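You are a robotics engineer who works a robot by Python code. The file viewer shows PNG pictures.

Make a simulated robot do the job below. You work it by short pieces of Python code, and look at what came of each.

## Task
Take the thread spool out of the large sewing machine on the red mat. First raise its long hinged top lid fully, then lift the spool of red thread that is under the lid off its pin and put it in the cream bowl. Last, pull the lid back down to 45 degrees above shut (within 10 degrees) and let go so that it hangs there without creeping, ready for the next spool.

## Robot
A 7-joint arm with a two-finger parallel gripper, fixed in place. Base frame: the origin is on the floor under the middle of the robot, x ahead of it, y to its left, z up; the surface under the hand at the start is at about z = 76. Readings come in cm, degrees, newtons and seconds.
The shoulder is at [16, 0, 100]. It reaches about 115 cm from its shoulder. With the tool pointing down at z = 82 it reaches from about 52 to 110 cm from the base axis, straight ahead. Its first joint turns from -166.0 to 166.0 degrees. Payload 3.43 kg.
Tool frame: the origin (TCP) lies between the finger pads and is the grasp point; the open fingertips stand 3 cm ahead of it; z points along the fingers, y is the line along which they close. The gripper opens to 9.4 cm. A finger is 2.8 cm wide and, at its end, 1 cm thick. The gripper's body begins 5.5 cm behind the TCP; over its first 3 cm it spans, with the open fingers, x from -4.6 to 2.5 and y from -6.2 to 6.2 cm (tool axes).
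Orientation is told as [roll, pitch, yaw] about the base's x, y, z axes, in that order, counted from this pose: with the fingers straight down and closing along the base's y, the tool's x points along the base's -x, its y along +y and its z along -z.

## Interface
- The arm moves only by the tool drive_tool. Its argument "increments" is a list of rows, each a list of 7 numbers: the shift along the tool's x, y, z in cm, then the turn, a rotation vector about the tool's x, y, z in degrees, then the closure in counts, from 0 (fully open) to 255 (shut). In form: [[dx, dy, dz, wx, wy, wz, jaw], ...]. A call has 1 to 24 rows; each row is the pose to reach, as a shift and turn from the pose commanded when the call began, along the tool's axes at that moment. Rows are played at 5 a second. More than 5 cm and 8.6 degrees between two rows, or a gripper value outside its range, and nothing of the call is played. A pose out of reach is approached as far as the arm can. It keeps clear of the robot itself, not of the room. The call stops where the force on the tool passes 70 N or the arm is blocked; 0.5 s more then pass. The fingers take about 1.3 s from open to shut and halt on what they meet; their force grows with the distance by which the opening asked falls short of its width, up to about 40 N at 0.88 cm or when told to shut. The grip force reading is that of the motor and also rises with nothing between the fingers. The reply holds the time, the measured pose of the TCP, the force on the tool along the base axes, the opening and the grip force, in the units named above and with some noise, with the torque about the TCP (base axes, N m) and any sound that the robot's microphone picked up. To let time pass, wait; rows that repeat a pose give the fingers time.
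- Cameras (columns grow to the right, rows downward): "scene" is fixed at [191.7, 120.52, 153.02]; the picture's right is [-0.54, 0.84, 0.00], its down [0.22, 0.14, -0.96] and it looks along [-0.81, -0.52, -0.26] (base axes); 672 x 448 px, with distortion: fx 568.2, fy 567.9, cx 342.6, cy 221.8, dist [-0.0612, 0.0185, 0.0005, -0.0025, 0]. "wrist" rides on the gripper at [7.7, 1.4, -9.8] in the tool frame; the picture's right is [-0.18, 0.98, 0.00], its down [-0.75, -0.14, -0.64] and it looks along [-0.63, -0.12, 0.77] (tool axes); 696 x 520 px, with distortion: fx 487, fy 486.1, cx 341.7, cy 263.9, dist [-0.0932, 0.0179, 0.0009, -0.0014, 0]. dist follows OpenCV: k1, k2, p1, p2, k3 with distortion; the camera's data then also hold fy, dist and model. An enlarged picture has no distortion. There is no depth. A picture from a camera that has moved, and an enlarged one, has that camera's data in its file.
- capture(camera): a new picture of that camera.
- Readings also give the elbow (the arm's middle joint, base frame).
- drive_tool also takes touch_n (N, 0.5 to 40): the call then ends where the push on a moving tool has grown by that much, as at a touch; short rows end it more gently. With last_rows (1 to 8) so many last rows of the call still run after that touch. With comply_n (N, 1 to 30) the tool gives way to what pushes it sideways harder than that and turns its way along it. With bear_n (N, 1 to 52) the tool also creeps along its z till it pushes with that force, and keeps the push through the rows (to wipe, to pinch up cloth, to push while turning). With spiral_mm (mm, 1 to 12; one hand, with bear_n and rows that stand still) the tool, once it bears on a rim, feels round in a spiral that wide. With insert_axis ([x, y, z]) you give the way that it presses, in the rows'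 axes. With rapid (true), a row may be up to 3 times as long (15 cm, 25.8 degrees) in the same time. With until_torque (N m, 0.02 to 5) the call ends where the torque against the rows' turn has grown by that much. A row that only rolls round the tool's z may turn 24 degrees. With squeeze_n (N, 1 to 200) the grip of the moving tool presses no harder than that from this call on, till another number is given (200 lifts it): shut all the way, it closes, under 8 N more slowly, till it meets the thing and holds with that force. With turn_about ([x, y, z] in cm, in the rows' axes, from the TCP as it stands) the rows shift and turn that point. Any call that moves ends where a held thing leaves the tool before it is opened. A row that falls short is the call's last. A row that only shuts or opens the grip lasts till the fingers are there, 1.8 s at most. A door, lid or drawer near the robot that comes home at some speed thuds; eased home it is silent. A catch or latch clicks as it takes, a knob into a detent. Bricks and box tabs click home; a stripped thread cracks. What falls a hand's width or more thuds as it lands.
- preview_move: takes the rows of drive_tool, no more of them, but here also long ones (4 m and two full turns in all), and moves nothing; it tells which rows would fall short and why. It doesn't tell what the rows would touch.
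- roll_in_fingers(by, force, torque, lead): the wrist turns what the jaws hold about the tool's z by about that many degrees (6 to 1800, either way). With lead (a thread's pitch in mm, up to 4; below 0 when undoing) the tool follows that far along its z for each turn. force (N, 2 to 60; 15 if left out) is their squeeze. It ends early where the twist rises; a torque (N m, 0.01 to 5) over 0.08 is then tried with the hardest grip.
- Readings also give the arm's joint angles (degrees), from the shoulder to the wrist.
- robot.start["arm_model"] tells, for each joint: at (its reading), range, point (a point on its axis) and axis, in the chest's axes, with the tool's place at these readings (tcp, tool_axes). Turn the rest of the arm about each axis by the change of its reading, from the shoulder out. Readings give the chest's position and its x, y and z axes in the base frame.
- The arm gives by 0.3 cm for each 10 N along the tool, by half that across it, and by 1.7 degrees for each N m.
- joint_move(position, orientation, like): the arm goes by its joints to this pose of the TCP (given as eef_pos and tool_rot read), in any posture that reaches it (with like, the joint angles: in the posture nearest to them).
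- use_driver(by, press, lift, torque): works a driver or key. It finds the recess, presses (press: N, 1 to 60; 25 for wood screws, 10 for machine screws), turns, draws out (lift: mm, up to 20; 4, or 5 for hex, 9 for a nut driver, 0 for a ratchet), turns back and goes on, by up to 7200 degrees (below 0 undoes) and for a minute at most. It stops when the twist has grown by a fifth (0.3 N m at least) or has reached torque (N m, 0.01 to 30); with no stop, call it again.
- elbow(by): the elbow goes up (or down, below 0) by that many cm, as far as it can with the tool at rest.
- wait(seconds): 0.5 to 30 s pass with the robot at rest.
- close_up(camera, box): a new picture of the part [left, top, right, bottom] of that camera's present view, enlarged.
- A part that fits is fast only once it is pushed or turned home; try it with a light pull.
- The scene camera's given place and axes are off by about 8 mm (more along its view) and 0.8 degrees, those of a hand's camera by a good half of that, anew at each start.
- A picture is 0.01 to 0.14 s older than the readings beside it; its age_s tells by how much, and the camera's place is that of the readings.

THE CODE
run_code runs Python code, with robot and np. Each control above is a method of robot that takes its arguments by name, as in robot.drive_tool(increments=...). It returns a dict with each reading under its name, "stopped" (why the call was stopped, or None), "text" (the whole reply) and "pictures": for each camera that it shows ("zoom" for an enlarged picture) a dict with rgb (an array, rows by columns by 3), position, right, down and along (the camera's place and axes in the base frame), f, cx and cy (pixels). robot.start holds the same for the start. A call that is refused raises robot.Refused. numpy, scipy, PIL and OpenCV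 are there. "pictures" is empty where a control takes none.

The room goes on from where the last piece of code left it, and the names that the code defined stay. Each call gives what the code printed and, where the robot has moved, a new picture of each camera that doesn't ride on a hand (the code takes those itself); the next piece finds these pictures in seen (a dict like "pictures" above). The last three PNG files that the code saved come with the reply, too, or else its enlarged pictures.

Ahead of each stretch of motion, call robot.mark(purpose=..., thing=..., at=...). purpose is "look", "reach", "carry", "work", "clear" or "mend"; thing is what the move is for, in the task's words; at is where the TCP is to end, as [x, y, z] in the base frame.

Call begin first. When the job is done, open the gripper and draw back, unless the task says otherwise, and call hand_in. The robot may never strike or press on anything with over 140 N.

Request:
begin()

```text
The code runs in /workdir/runs/start0.
clock: 0.0
eef_pos: [43.09, 41.35, 145.09]
tool_rot: [0.0, 0.0, 0.1]
contact_force: [0.0, -0.6, 0.1]
moment: [0.02, 0.0, 0.01]
finger_gap: 9.4
grip_force: 0.1
joint angles: [-56.9, 4.5, -0.1, 69.3, 0.0, 106.1, 56.8]
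elbow: [20.32, 7.14, 149.38]
chest position: [16.13, 0.05, 99.69]
chest axes: [[1.0, -0.0002, -0.0004], [0.0002, 1.0, 0.0], [0.0004, 0.0, 1.0]]
at 0 s; pictures: scene
```

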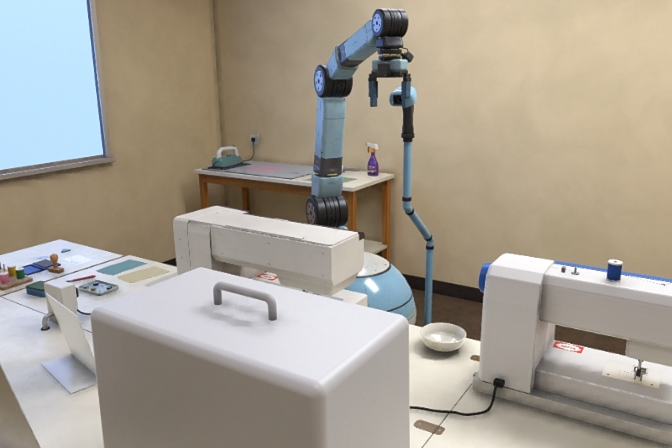

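```python
print(robot.start.keys())
print(robot.start['arm_model'])
from PIL import Image
import cv2
def save(p,name,scale=1):
    im=Image.fromarray(p['rgb'])
    if scale!=1: im=im.resize((int(im.width*scale),int(im.height*scale)),Image.LANCZOS)
    im.save(name)
w=robot.capture(camera='wrist')
print(w['text'])
W0=w['pictures']['wrist']
print({k:v for k,v in W0.items() if k!='rgb'})
S0=robot.start['pictures']['scene']
print({k:v for k,v in S0.items() if k!='rgb'})
save(W0,'w0.png',1.5)
save(S0,'s0.png',2)
z=robot.close_up(camera='scene',box=[160,180,400,340])
Z0=z['pictures']['zoom']
print({k:v for k,v in Z0.items() if k!='rgb'},Z0['rgb'].shape)
save(Z0,'z0.png')
```

```text
dict_keys(['stopped', 'text', 'clock', 'eef_pos', 'tool_rot', 'contact_force', 'moment', 'finger_gap', 'grip_force', 'joint angles', 'elbow', 'chest position', 'chest axes', 'pictures', 'arm_model'])
{'at': [-56.95, 4.51, -0.14, 69.34, 0.01, 106.15, 56.82], 'range': [[-164.0, 164.0], [-84.0, 118.0], [-147.0, 147.0], [2.0, 147.0], [-164.0, 164.0], [-115.0, 115.0], [-172.0, 172.0]], 'point': [[-0.03, 0.0, -15.85], [-0.04, 0.0, 0.15], [0.59, 0.98, 15.05], [4.41, 6.85, 49.48], [11.19, 17.22, 57.54], [26.98, 41.37, 65.9], [26.99, 41.37, 58.9]], 'axis': [[0.0004, 0.0, -1.0], [-0.8382, 0.5454, -0.0003], [0.0425, 0.0658, 0.9969], [-0.8368, 0.5474, -0.0005], [0.5257, 0.8038, 0.2785], [-0.8369, 0.5474, -0.0004], [0.0005, 0.0001, -1.0]], 'slides': [False, False, False, False, False, False, False], 'tcp': [26.99, 41.37, 45.4], 'tool_axes': [[-1.0, 0.0002, -0.0005], [0.0002, 1.0, 0.0001], [0.0005, 0.0001, -1.0]]}
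taken
{'position': array([ 35.52,  42.81, 154.93]), 'right': array([1.837e-01, 9.829e-01, 3.000e-04]), 'down': array([ 0.7535, -0.1411,  0.6421]), 'along': array([ 0.6313, -0.1178, -0.7666]), 'f': 487.0, 'cx': 341.7, 'cy': 263.9, 'fy': 486.1, 'dist': array([-0.0932,  0.0179,  0.0009, -0.0014,  0.    ]), 'model': 'radial', 'age_s': 0.105}
{'position': array([191.7 , 120.52, 153.02]), 'right': array([-0.5368,  0.8437,  0.    ]), 'down': array([ 0.222 ,  0.1412, -0.9648]), 'along': array([-0.814 , -0.5179, -0.2631]), 'f': 568.2, 'cx': 342.6, 'cy': 221.8, 'fy': 567.9, 'dist': array([-0.0612,  0.0185,  0.0005, -0.0025,  0.    ]), 'model': 'radial', 'age_s': 0.091}
{'position': array([191.7 , 120.52, 153.02]), 'right': array([-0.5368,  0.8437,  0.    ]), 'down': array([ 0.222 ,  0.1412, -0.9648]), 'along': array([-0.814 , -0.5179, -0.2631]), 'f': 1579.5, 'cx': 511.0, 'cy': 116.9, 'age_s': 0.091} (448, 672, 3)
at 0 s; pictures: w0.png, s0.png, z0.png
```

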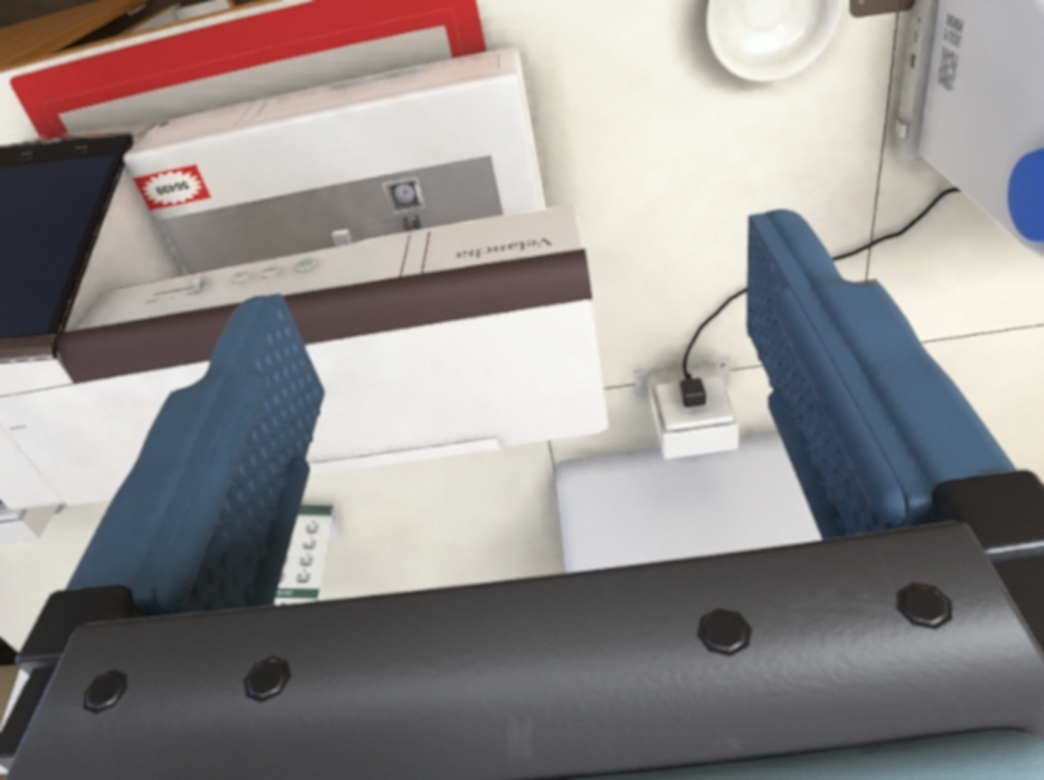

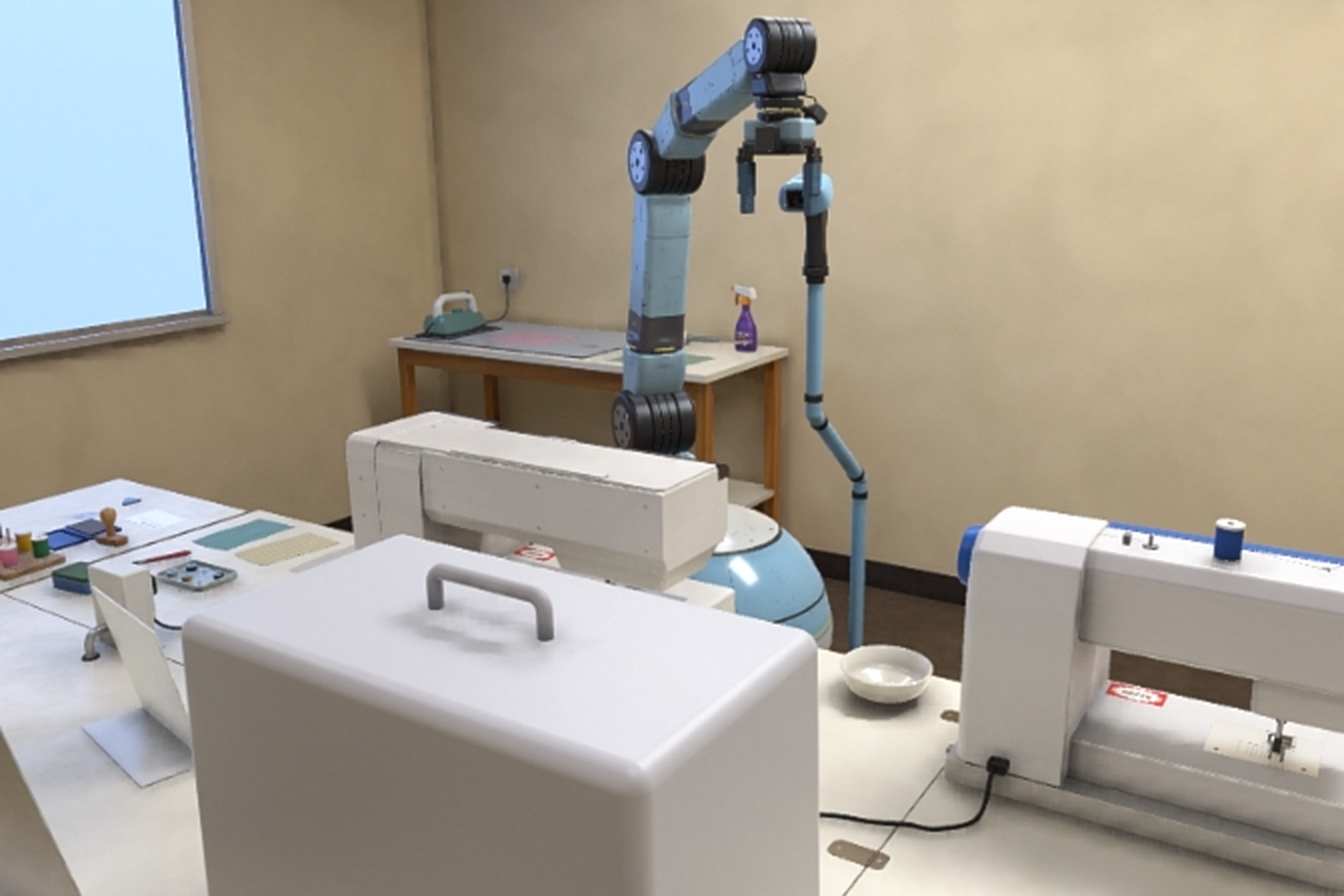

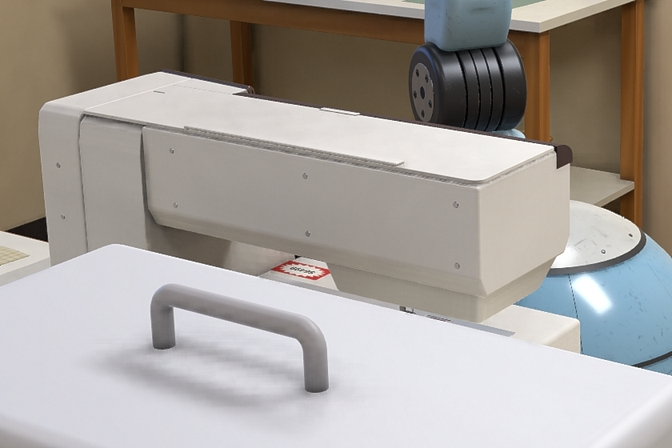

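```python
def zoom(cam,box,name,scale=1.5):
    z=robot.close_up(camera=cam,box=box)['pictures']['zoom']
    save(z,name,scale); return z
Z1=zoom('scene',[250,200,370,280],'z1.png',2)
Z2=zoom('scene',[165,190,285,270],'z2.png',2)
Z3=zoom('wrist',[0,100,430,360],'z3.png',2)
print(Z1['rgb'].shape,Z3['rgb'].shape)
```

```text
(448, 672, 3) (517, 696, 3)
at 0 s; pictures: z1.png, z2.png, z3.png
```

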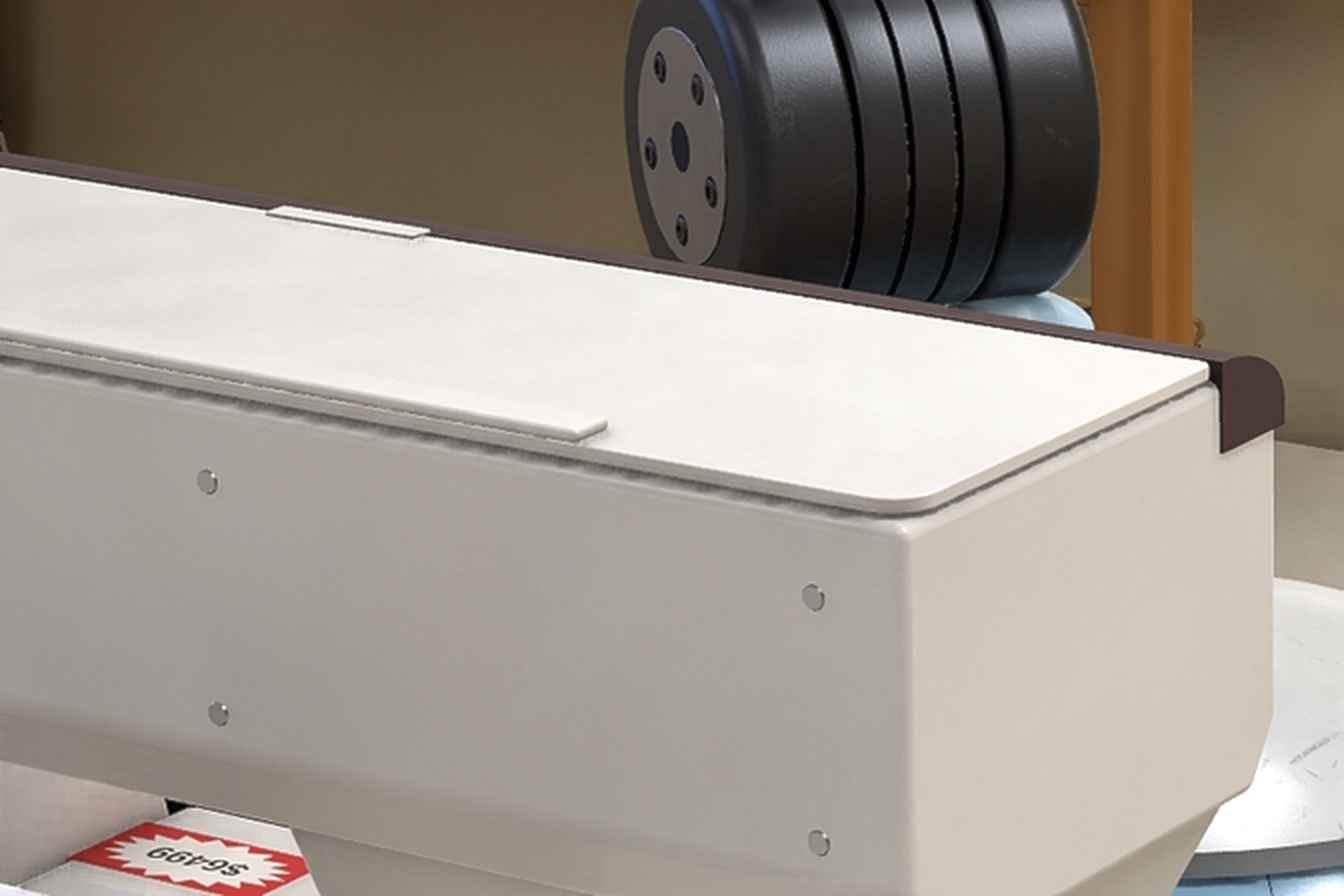

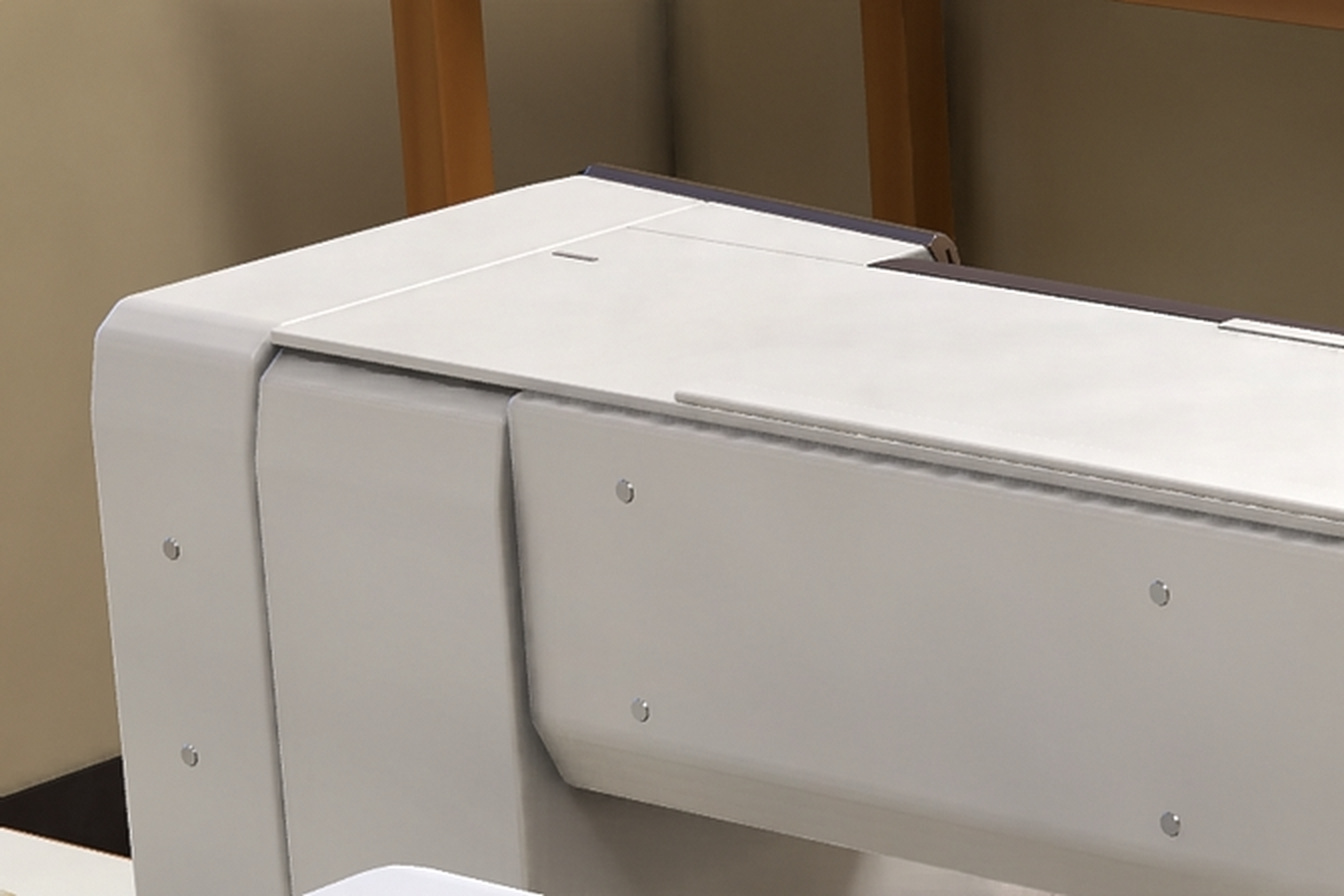

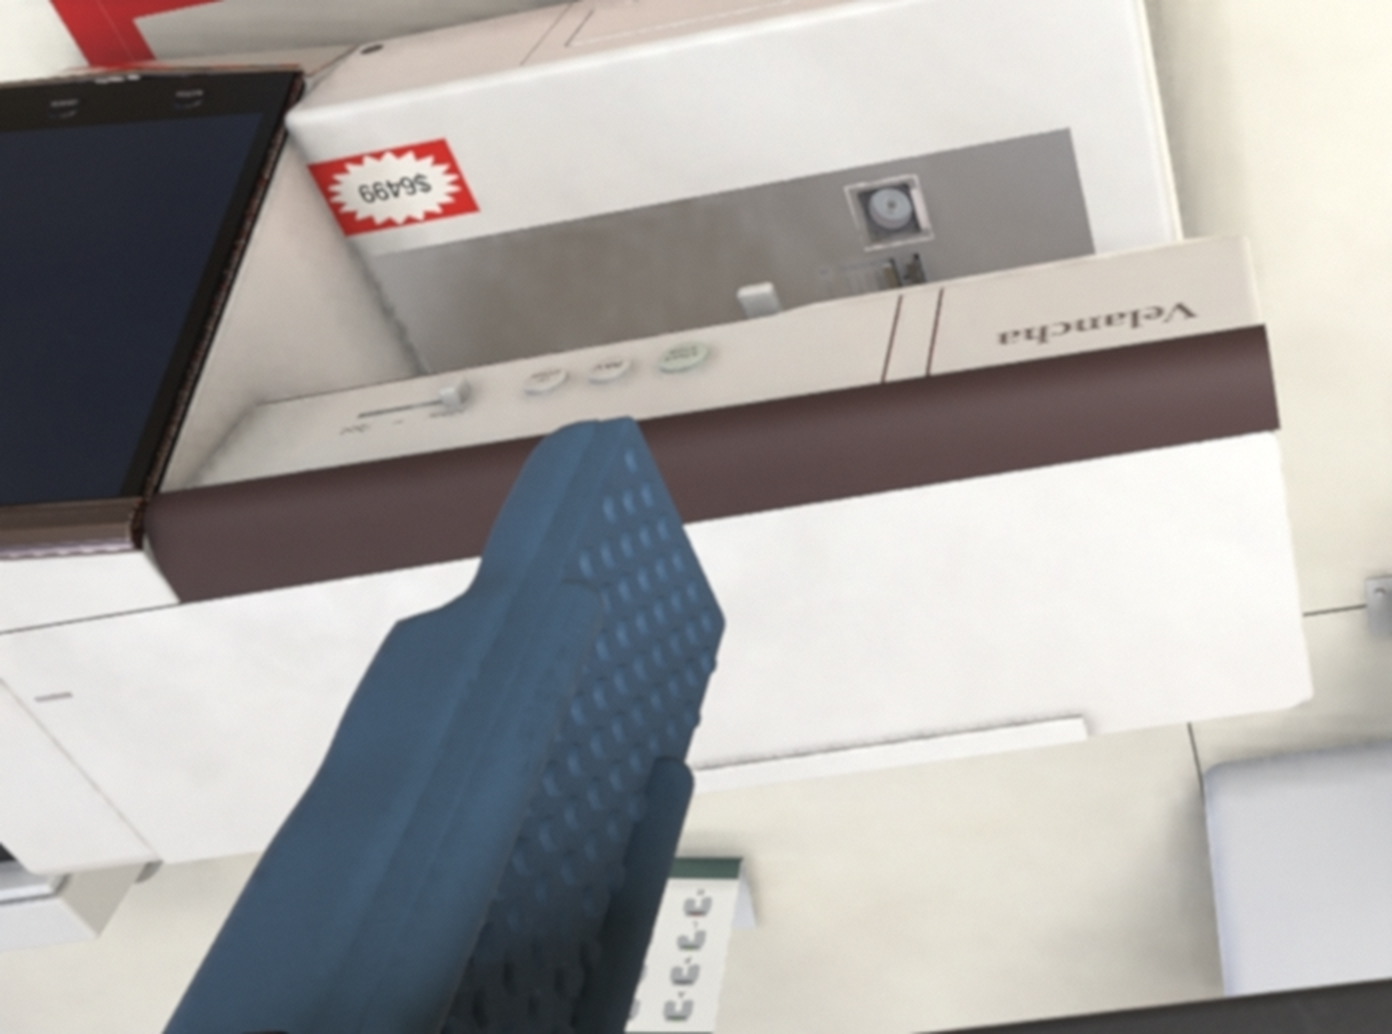

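```python
from scipy.spatial.transform import Rotation as Rot
np.set_printoptions(precision=2,suppress=True,linewidth=150)
def ray(p,u,v,s=1):
    u=(u+0.5)/s-0.5; v=(v+0.5)/s-0.5
    K=np.array([[p['f'],0,p['cx']],[0,p.get('fy',p['f']),p['cy']],[0,0,1]])
    d=p.get('dist',None)
    if d is None: d=np.zeros(5)
    x,y=cv2.undistortPoints(np.array([[[u,v]]],float),K,np.array(d,float))[0,0]
    r=x*np.array(p['right'])+y*np.array(p['down'])+np.array(p['along'])
    return np.array(p['position'],float),r/np.linalg.norm(r)
def tri(*rs):
    A=np.zeros((3,3));b=np.zeros(3)
    for o,d in rs:
        M=np.eye(3)-np.outer(d,d);A+=M;b+=M@o
    x=np.linalg.solve(A,b)
    return x,np.array([np.linalg.norm(np.cross(x-o,d)) for o,d in rs])
def onz(r,z):
    o,d=r; return o+d*(z-o[2])/d[2]
def proj(p,X,s=1):
    X=np.atleast_2d(np.array(X,float))-p['position']
    c=np.stack([X@p['right'],X@p['down'],X@p['along']],1)
    K=np.array([[p['f'],0,p['cx']],[0,p.get('fy',p['f']),p['cy']],[0,0,1]])
    d=p.get('dist',None)
    if d is None: d=np.zeros(5)
    uv=cv2.projectPoints(c,np.zeros(3),np.zeros(3),K,np.array(d,float))[0][:,0]
    return (uv+0.5)*s-0.5
pts={'front+y':((Z1,1207,362),(Z3,1277,432)),'back+y':((Z1,905,500),(Z3,1312,703)),
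'hinge+y f':((Z1,606,420),(Z3,1083,718)),'hinge+y b':((Z1,578,431),(Z3,1087,738)),
'brown-y':((Z2,868,265),(Z3,179,602)),'slot a':((Z2,553,253),(Z3,36,699)),'slot b':((Z2,597,260),(Z3,72,695)),
'back-y':((Z2,272,333),(Z3,162,862)),'brown front low':((Z1,1284,424),(Z3,1265,325))}
for k,v in pts.items():
    print(k,*tri(*[ray(*a,2) for a in v]))
print('bowl',*tri(ray(S0,886,668,2),ray(W0,773,15,1.5)))
```

```text
front+y [ 64.43  43.71 109.72] [0.64 0.64]
back+y [ 77.5   43.6  109.74] [0.65 0.65]
hinge+y f [ 76.33  34.36 109.94] [0.69 0.69]
hinge+y b [ 77.42  34.32 109.96] [0.72 0.72]
brown-y [ 64.13   1.65 109.58] [0.85 0.85]
slot a [ 67.64  -6.92 109.55] [0.85 0.85]
slot b [ 67.64  -5.25 109.6 ] [0.89 0.89]
back-y [ 77.49  -7.65 109.44] [0.95 0.95]
brown front low [ 61.39  43.96 107.42] [0.79 0.79]
bowl [54.39 65.39 80.55] [1.06 1.06]
at 0 s; pictures: none, as the robot has not moved
```

```python
Z4=zoom('scene',[262,210,302,236],'z4.png',2)
Z5=zoom('scene',[345,40,435,115],'z5.png',2)
Z6=zoom('scene',[295,0,445,120],'z6.png',2)
for z in [109.0,109.3,109.6]:
  print([onz(ray(Z1,u,v,2),z) for u,v in [(267,210),(284,205),(430,231),(414,235),(1207,362),(905,500),(606,420),(578,431)]])
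print(proj(Z5,[[43.09,41.35+s*4.7,142.09] for s in (-1,1)],2))
print(proj(Z5,[[43.09+1.4,41.35+s*5.7,142.09] for s in (-1,1)],2))
```

```text
[array([ 63.64,  14.52, 109.  ]), array([ 62.99,  14.58, 109.  ]), array([ 63.01,  19.54, 109.  ]), array([ 63.56,  19.44, 109.  ]), array([ 62.55,  43.31, 109.  ]), array([ 75.94,  43.27, 109.  ]), array([ 74.5 ,  33.73, 109.  ]), array([ 75.58,  33.7 , 109.  ])]
[array([ 64.51,  15.24, 109.3 ]), array([ 63.87,  15.3 , 109.3 ]), array([ 63.89,  20.23, 109.3 ]), array([ 64.43,  20.12, 109.3 ]), array([ 63.43,  43.84, 109.3 ]), array([ 76.72,  43.79, 109.3 ]), array([ 75.29,  34.32, 109.3 ]), array([ 76.37,  34.29, 109.3 ])]
[array([ 65.39,  15.97, 109.6 ]), array([ 64.74,  16.02, 109.6 ]), array([ 64.76,  20.92, 109.6 ]), array([ 65.3 ,  20.81, 109.6 ]), array([ 64.31,  44.36, 109.6 ]), array([ 77.51,  44.32, 109.6 ]), array([ 76.09,  34.91, 109.6 ]), array([ 77.17,  34.89, 109.6 ])]
[[469.67 786.56]
 [805.59 800.07]]
[[407.27 788.25]
 [816.58 804.85]]
at 0 s; pictures: z4.png, z5.png, z6.png
```

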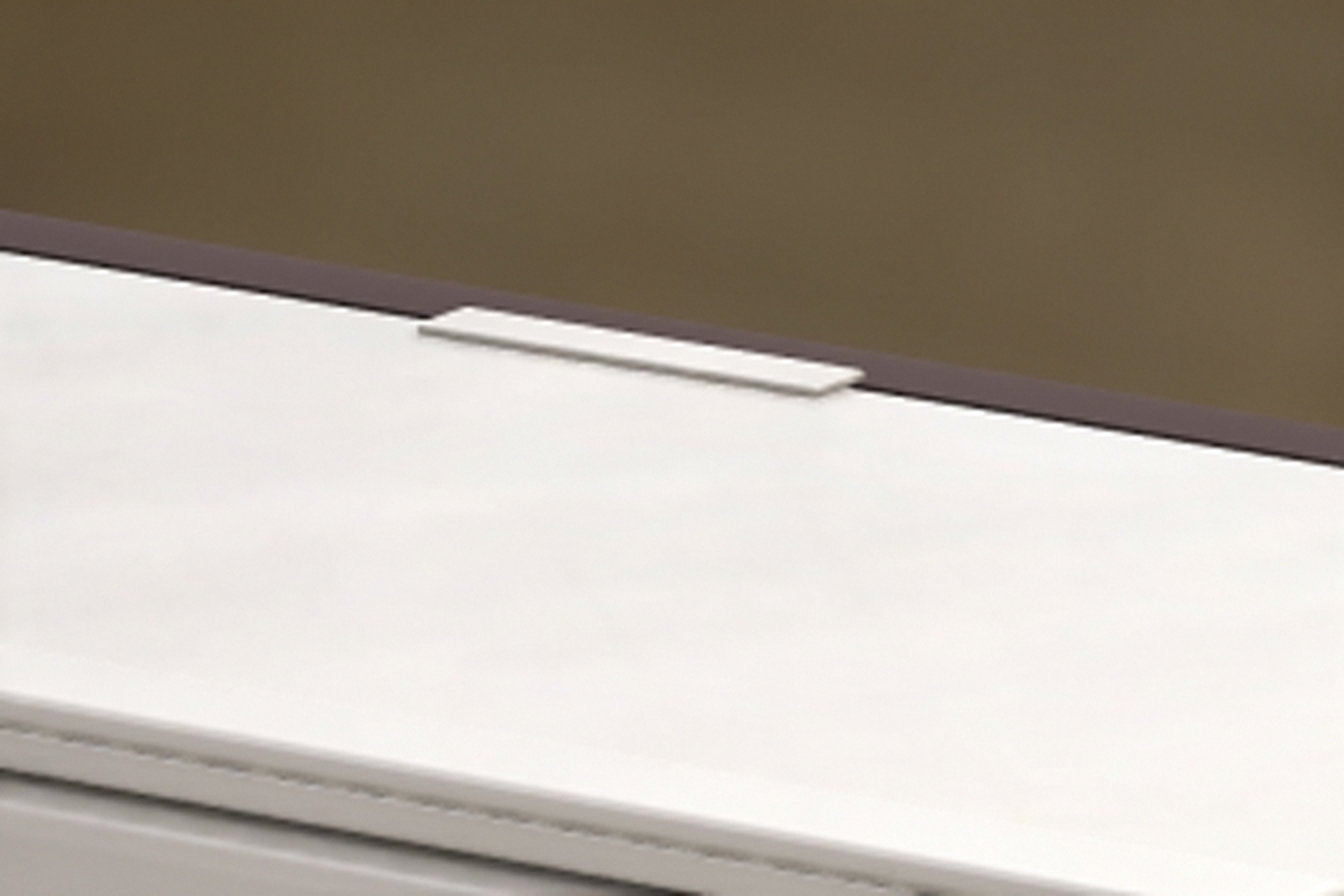

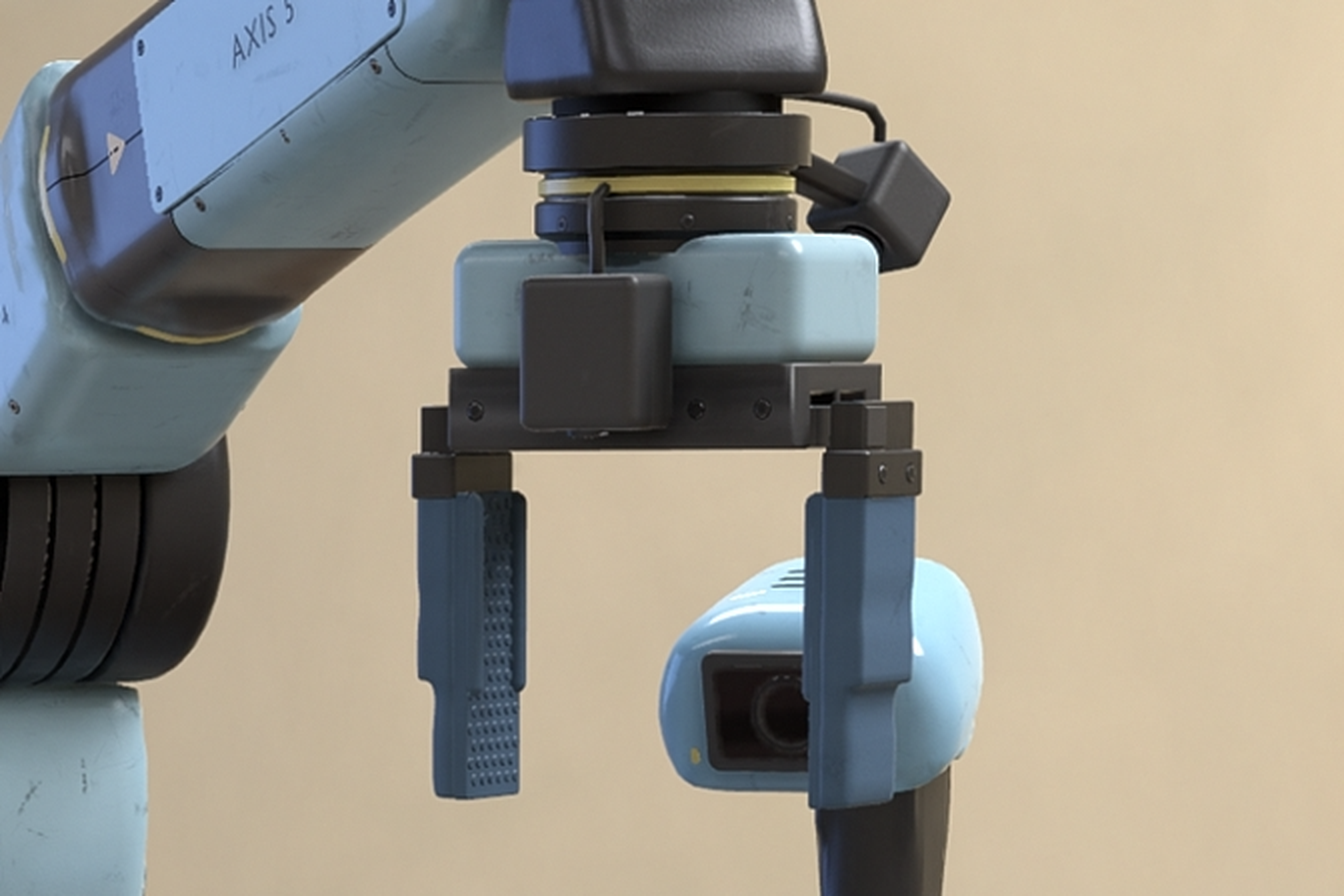

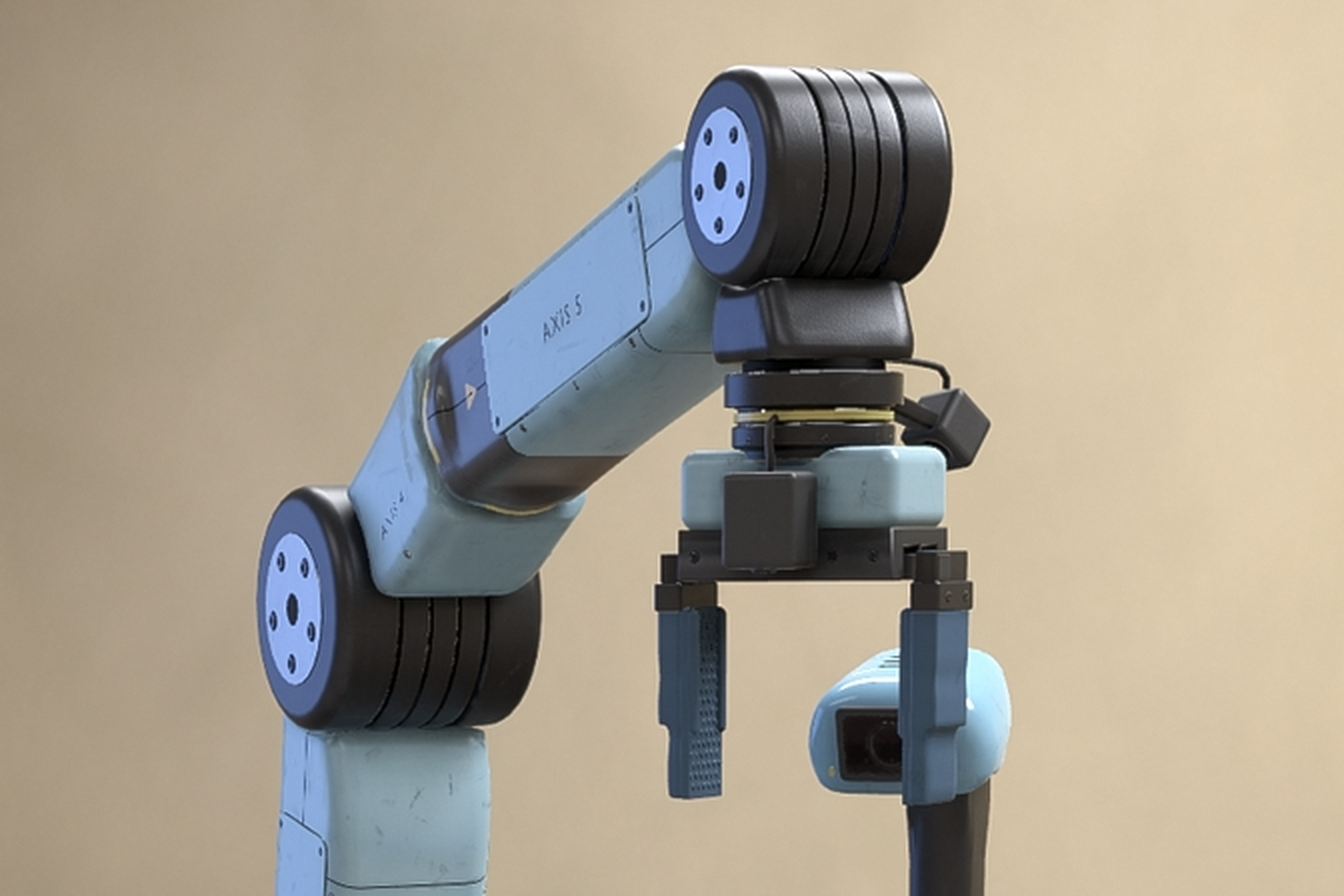

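```python
R0=np.diag([-1.,1,-1])
def RfromRPY(rpy): return Rot.from_euler('xyz',rpy,degrees=True).as_matrix()@R0
def RPY(R): return Rot.from_matrix(R@R0.T).as_euler('xyz',degrees=True)
st={'p':np.array(robot.start['eef_pos'],float),'R':RfromRPY(robot.start['tool_rot']),'jaw':0}
def rows_from(poses):
    p0,Rr=st['p'],st['R']
    return [list(map(float,Rr.T@(np.array(p)-p0)))+list(map(float,Rot.from_matrix(Rr.T@R).as_rotvec(degrees=True)))+[float(j)] for p,R,j in poses]
def show(r):
    print({k:r.get(k) for k in ['stopped','clock','eef_pos','tool_rot','contact_force','moment','finger_gap','grip_force','joint angles','elbow']})
def drive(poses,**kw):
    r=robot.drive_tool(increments=rows_from(poses),**kw)
    if r['stopped'] or 'comply_n' in kw or 'bear_n' in kw:
        st['p']=np.array(r['eef_pos'],float);st['R']=RfromRPY(r['tool_rot'])
    else:
        st['p']=np.array(poses[-1][0],float);st['R']=poses[-1][1]
    st['jaw']=poses[-1][2];st['last']=r
    print(r['text']);return r
def line(p1,R1=None,jaw=None,step=3.0,astep=6.0,n=None,ease=True,start=None):
    p0,Ra,j0=start if start else (st['p'],st['R'],st['jaw'])
    p1=np.array(p1,float);R1=Ra if R1 is None else R1;jaw=j0 if jaw is None else jaw
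    rv=Rot.from_matrix(Ra.T@R1).as_rotvec()
    if n is None: n=int(max(1,np.ceil(np.linalg.norm(p1-p0)/step),np.ceil(np.degrees(np.linalg.norm(rv))/astep)))
    out=[]
    for i in range(1,n+1):
        t=i/n
        s=(0.4*t+0.6*(3*t*t-2*t**3)) if ease else t
        out.append((p0+(p1-p0)*s,Ra@Rot.from_rotvec(rv*s).as_matrix(),j0+(jaw-j0)*t))
    return out
robot.mark(purpose='reach',thing='top lid of the sewing machine',at=[55,18,119])
r=drive(line([55,18,119],RfromRPY([0,0,0])))
W1=robot.capture(camera='wrist')['pictures']['wrist'];save(W1,'w1.png',2)
uv=proj(W1,[64,18,109.8])[0];print(uv)
Z7=zoom('wrist',[int(uv[0]-80),int(uv[1]-60),int(uv[0]+80),int(uv[1]+60)],'z7.png',2)
```

```text
clock: 3.6
eef_pos: [54.97, 17.98, 119.2]
tool_rot: [0.0, 0.0, 0.1]
contact_force: [-1.1, 0.0, 0.1]
moment: [-0.02, -0.03, 0.0]
finger_gap: 9.4
grip_force: 0.2
joint angles: [-40.8, -5.5, -14.6, 114.1, -1.5, 71.2, 26.7]
elbow: [16.13, -1.27, 149.8]
joints allow a turn about the tool's z of: [140.0, -200.0]
chest position: [16.13, 0.05, 99.69]
chest axes: [[1.0, -0.0002, -0.0004], [0.0002, 1.0, 0.0], [0.0004, 0.0, 1.0]]
[375.4  269.66]
at 4 s; pictures: scene, w1.png, z7.png
```

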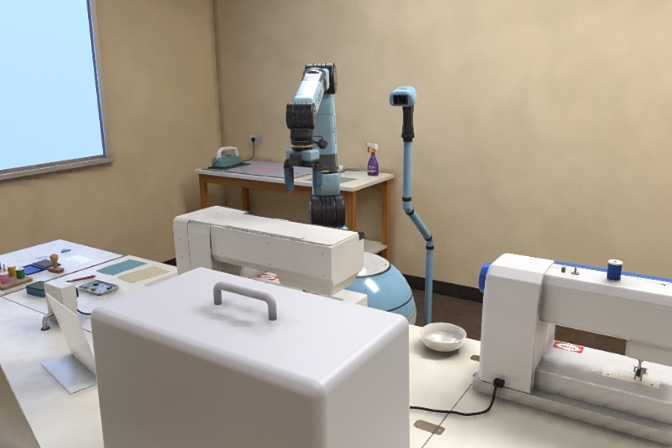

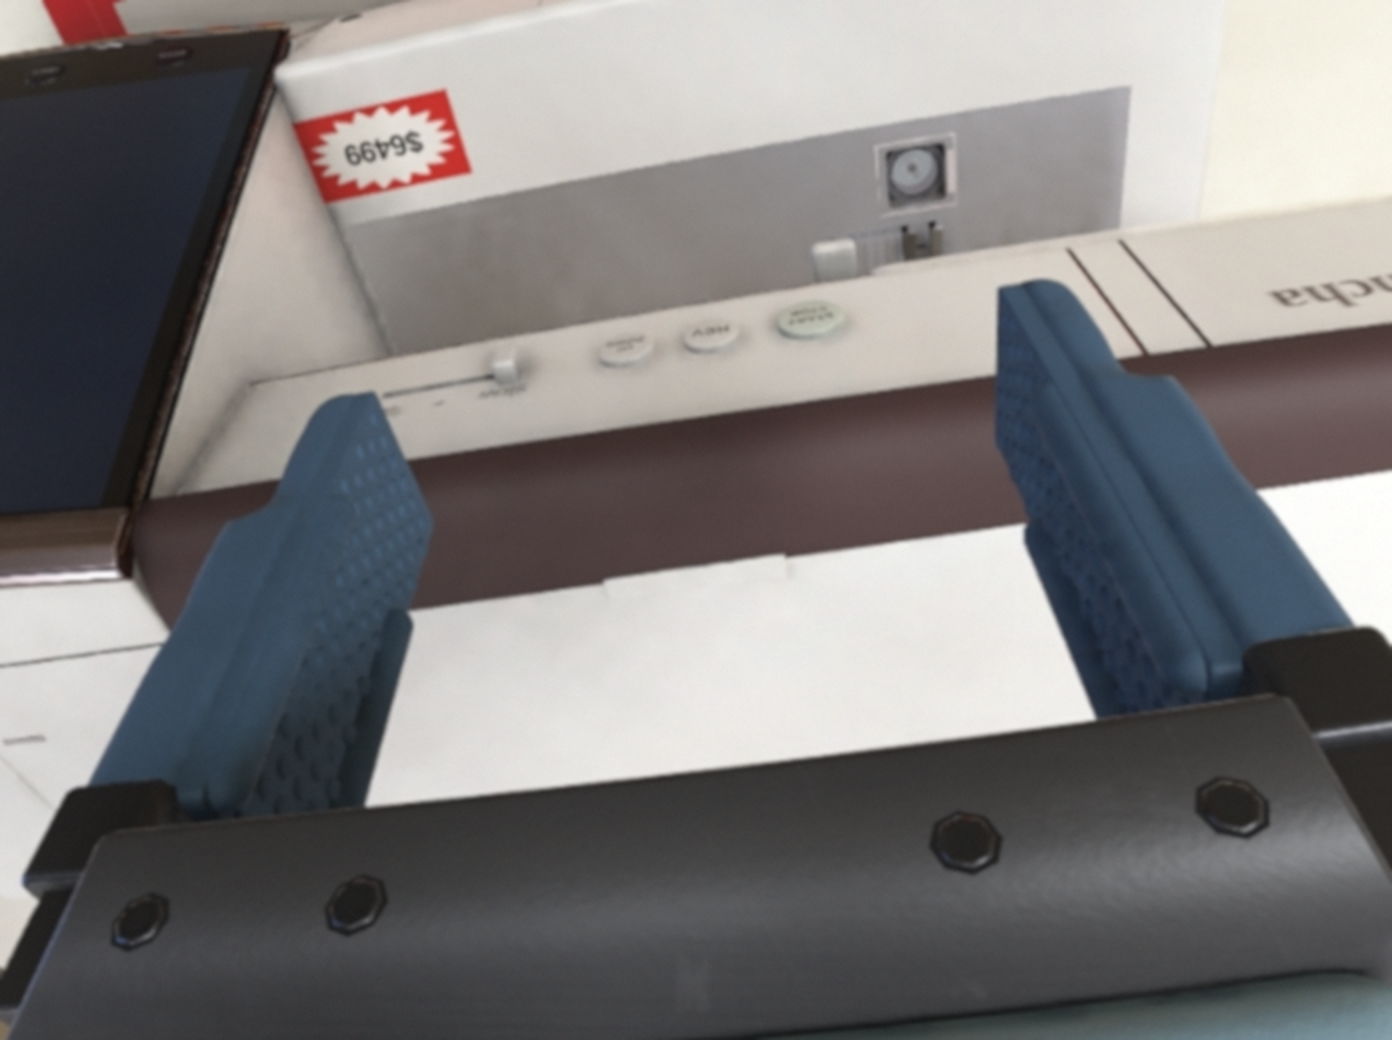

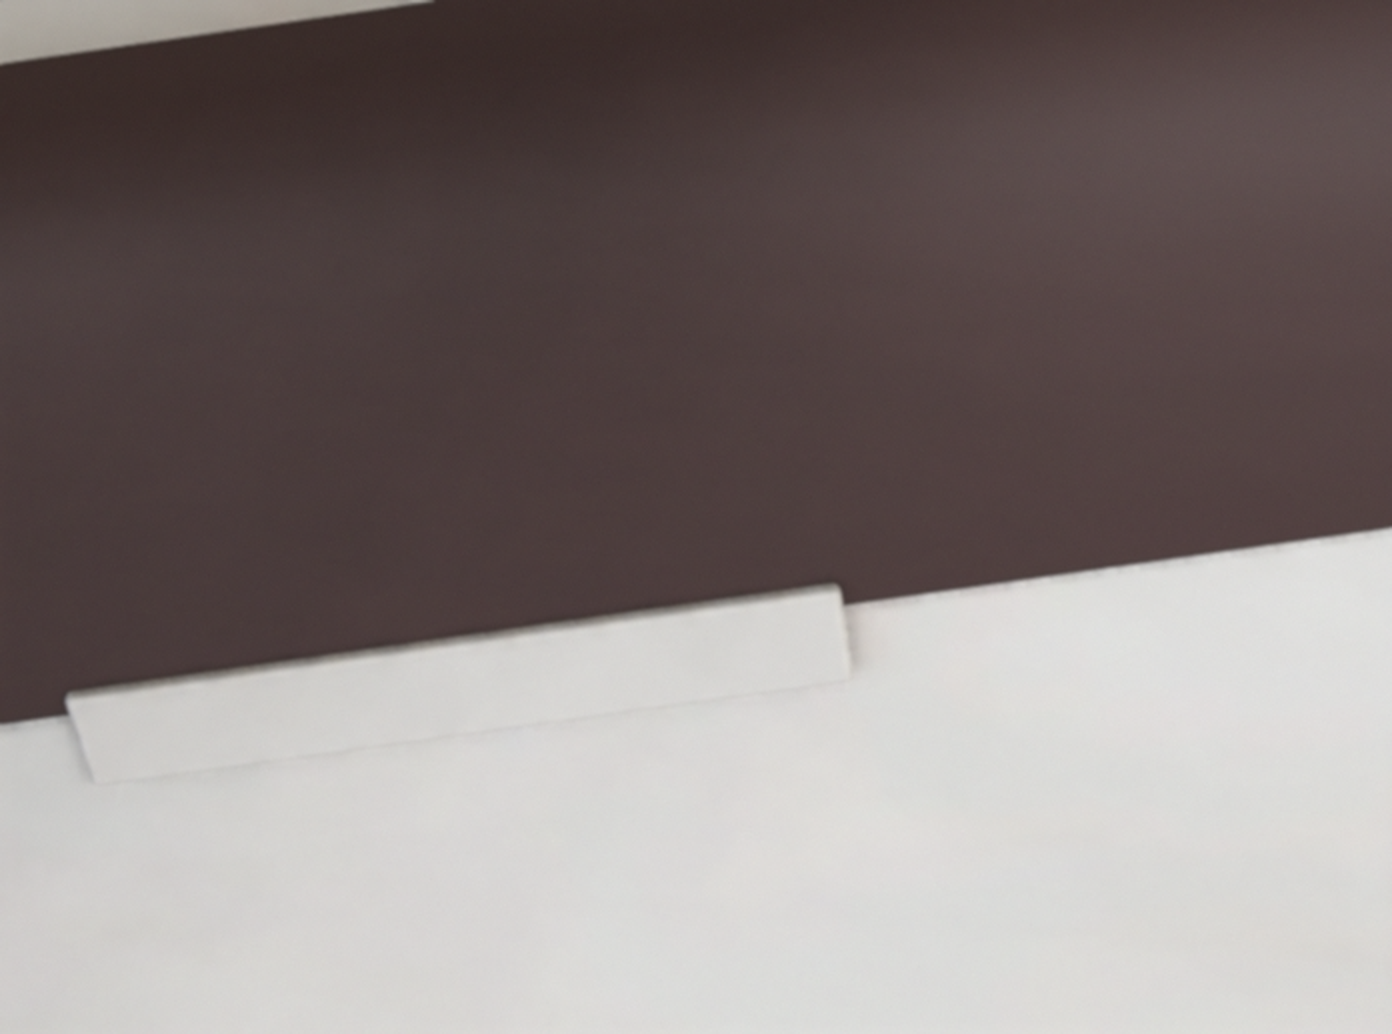

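```python
Z8=zoom('scene',[335,224,371,248],'z8.png',2)
Z9=zoom('scene',[296,230,338,258],'z9.png',2)
Z10=zoom('wrist',[0,230,200,420],'z10.png',2)
```

```text
at 4 s; pictures: z8.png, z9.png, z10.png
```

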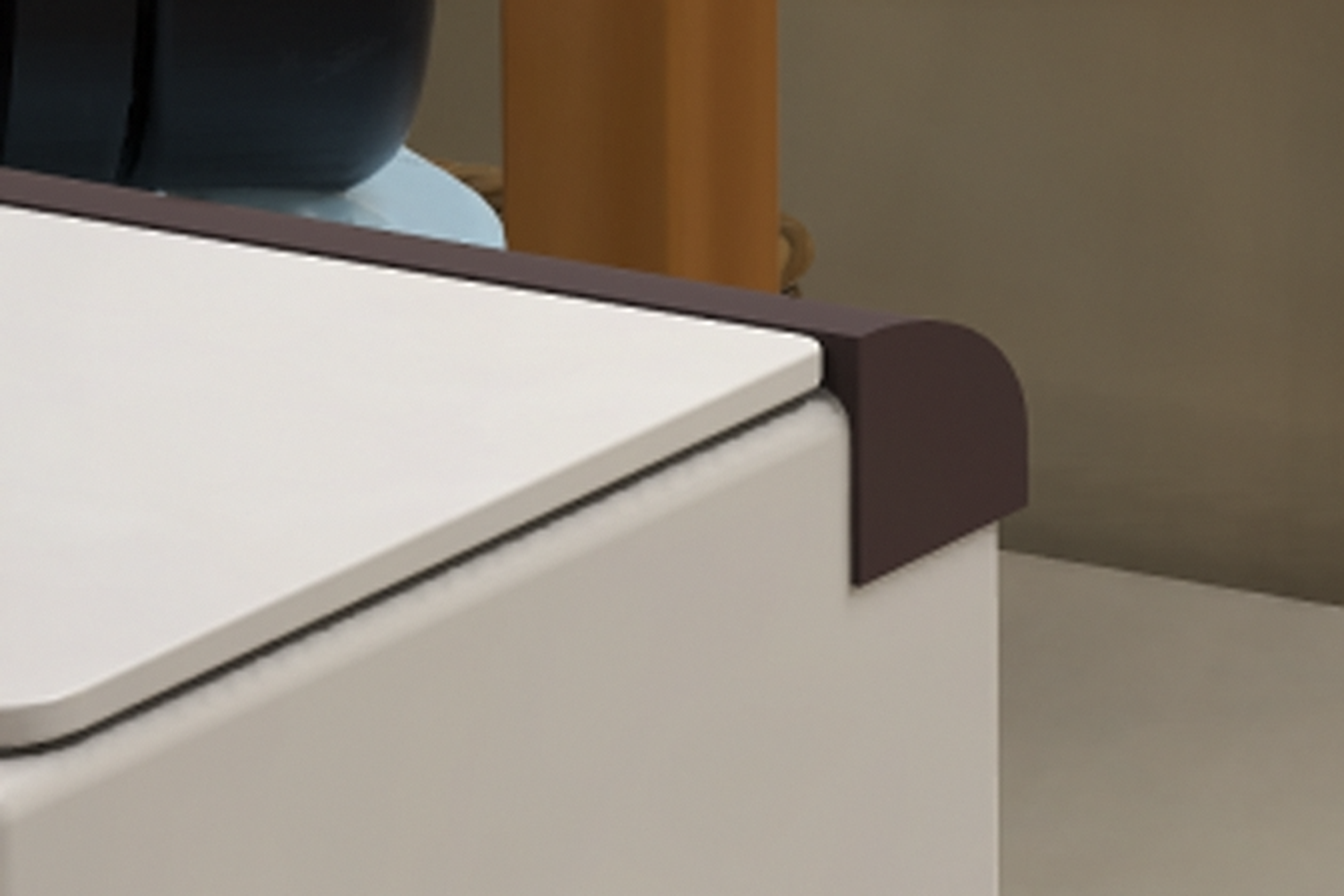

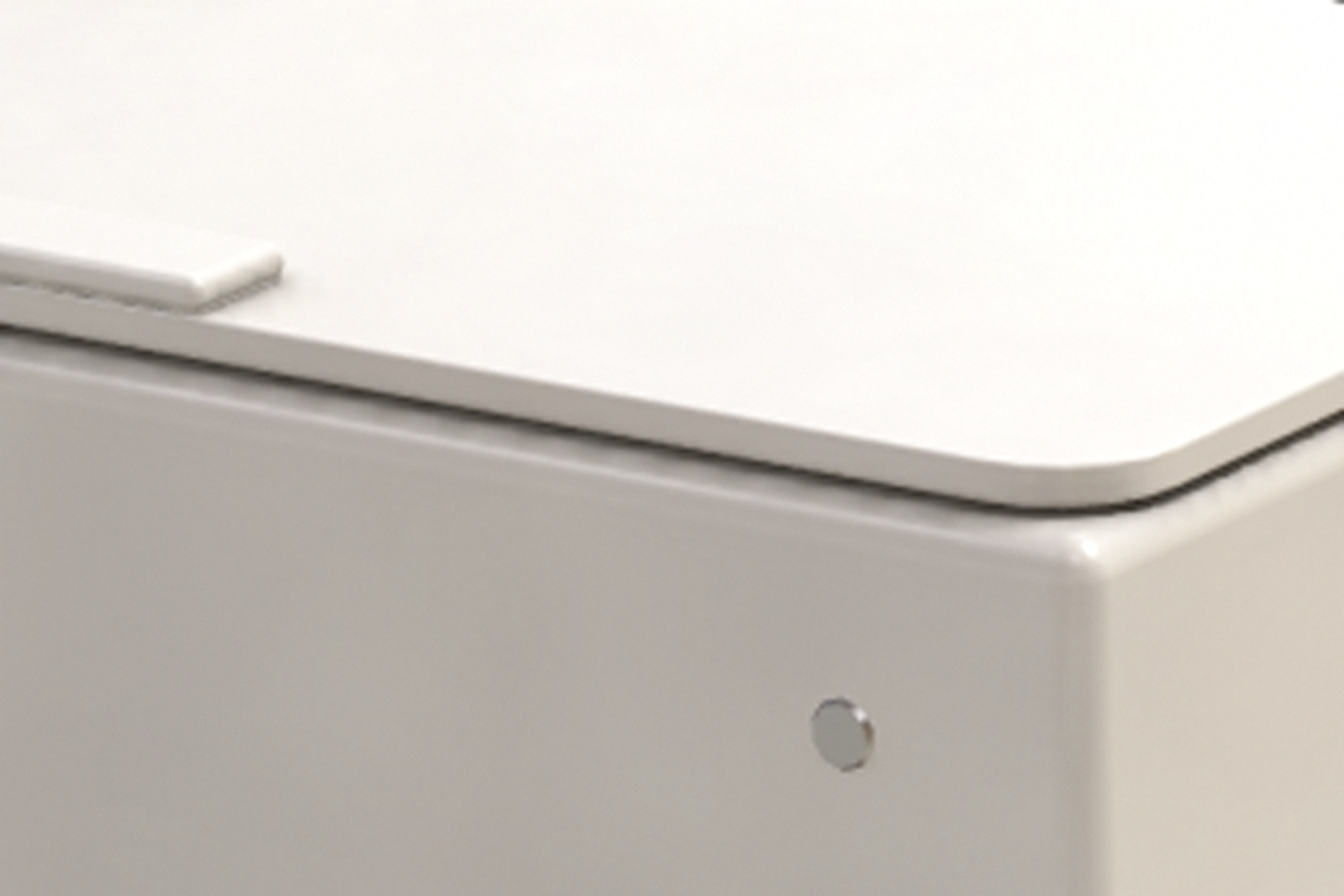

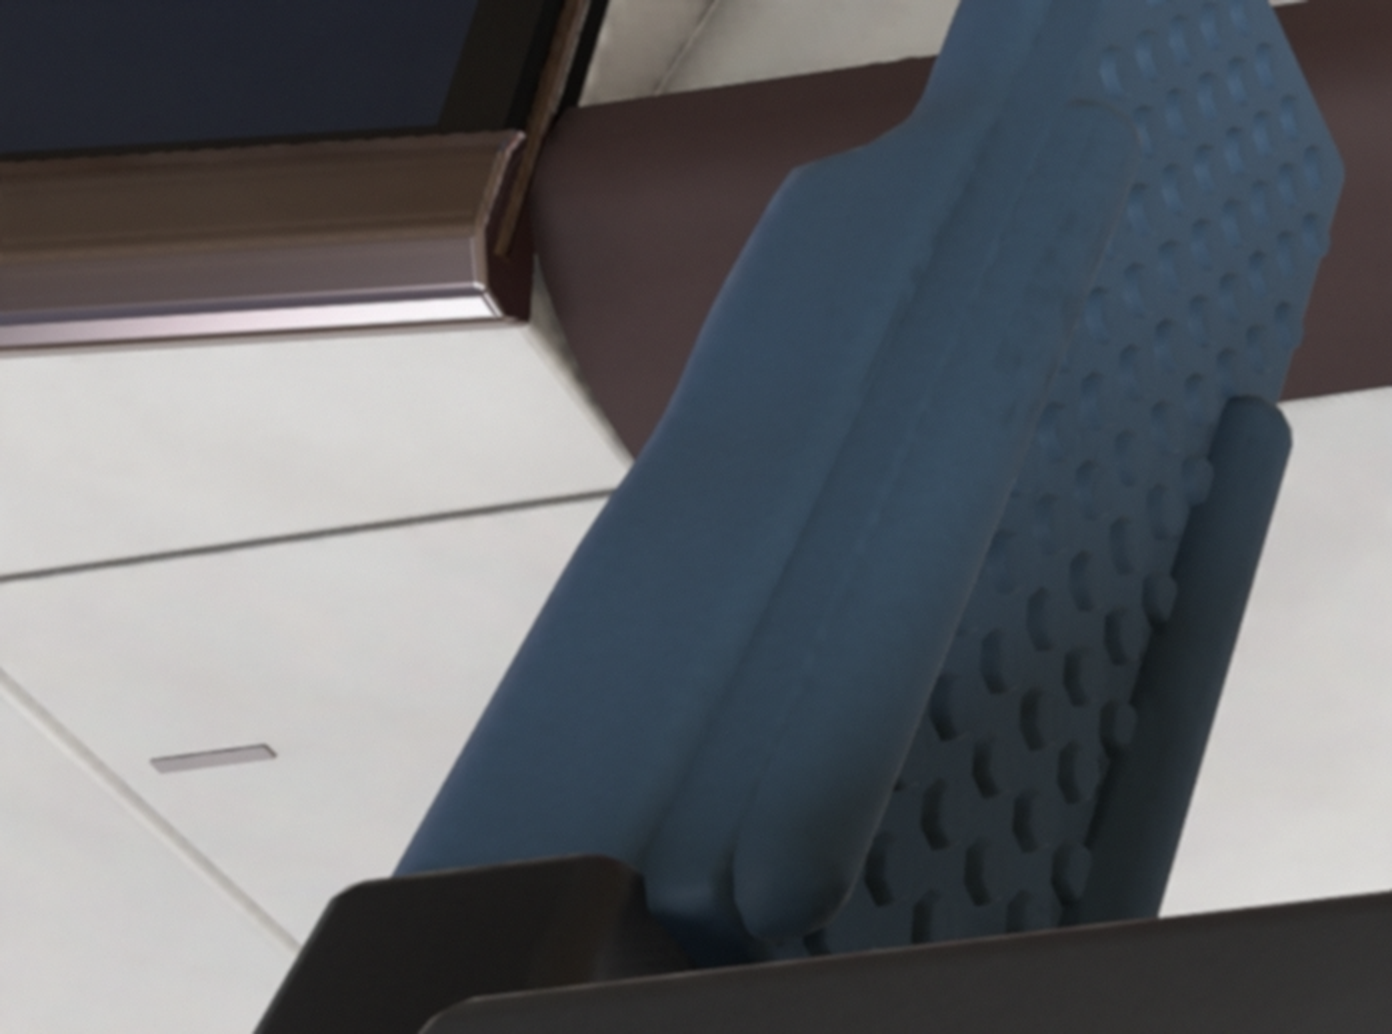

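```python
Z11=zoom('scene',[530,245,672,340],'z11.png',2)
Z12=zoom('scene',[225,203,267,231],'z12.png',2)
Z13=zoom('scene',[170,205,218,237],'z13.png',2)
```

```text
at 4 s; pictures: z11.png, z12.png, z13.png
```

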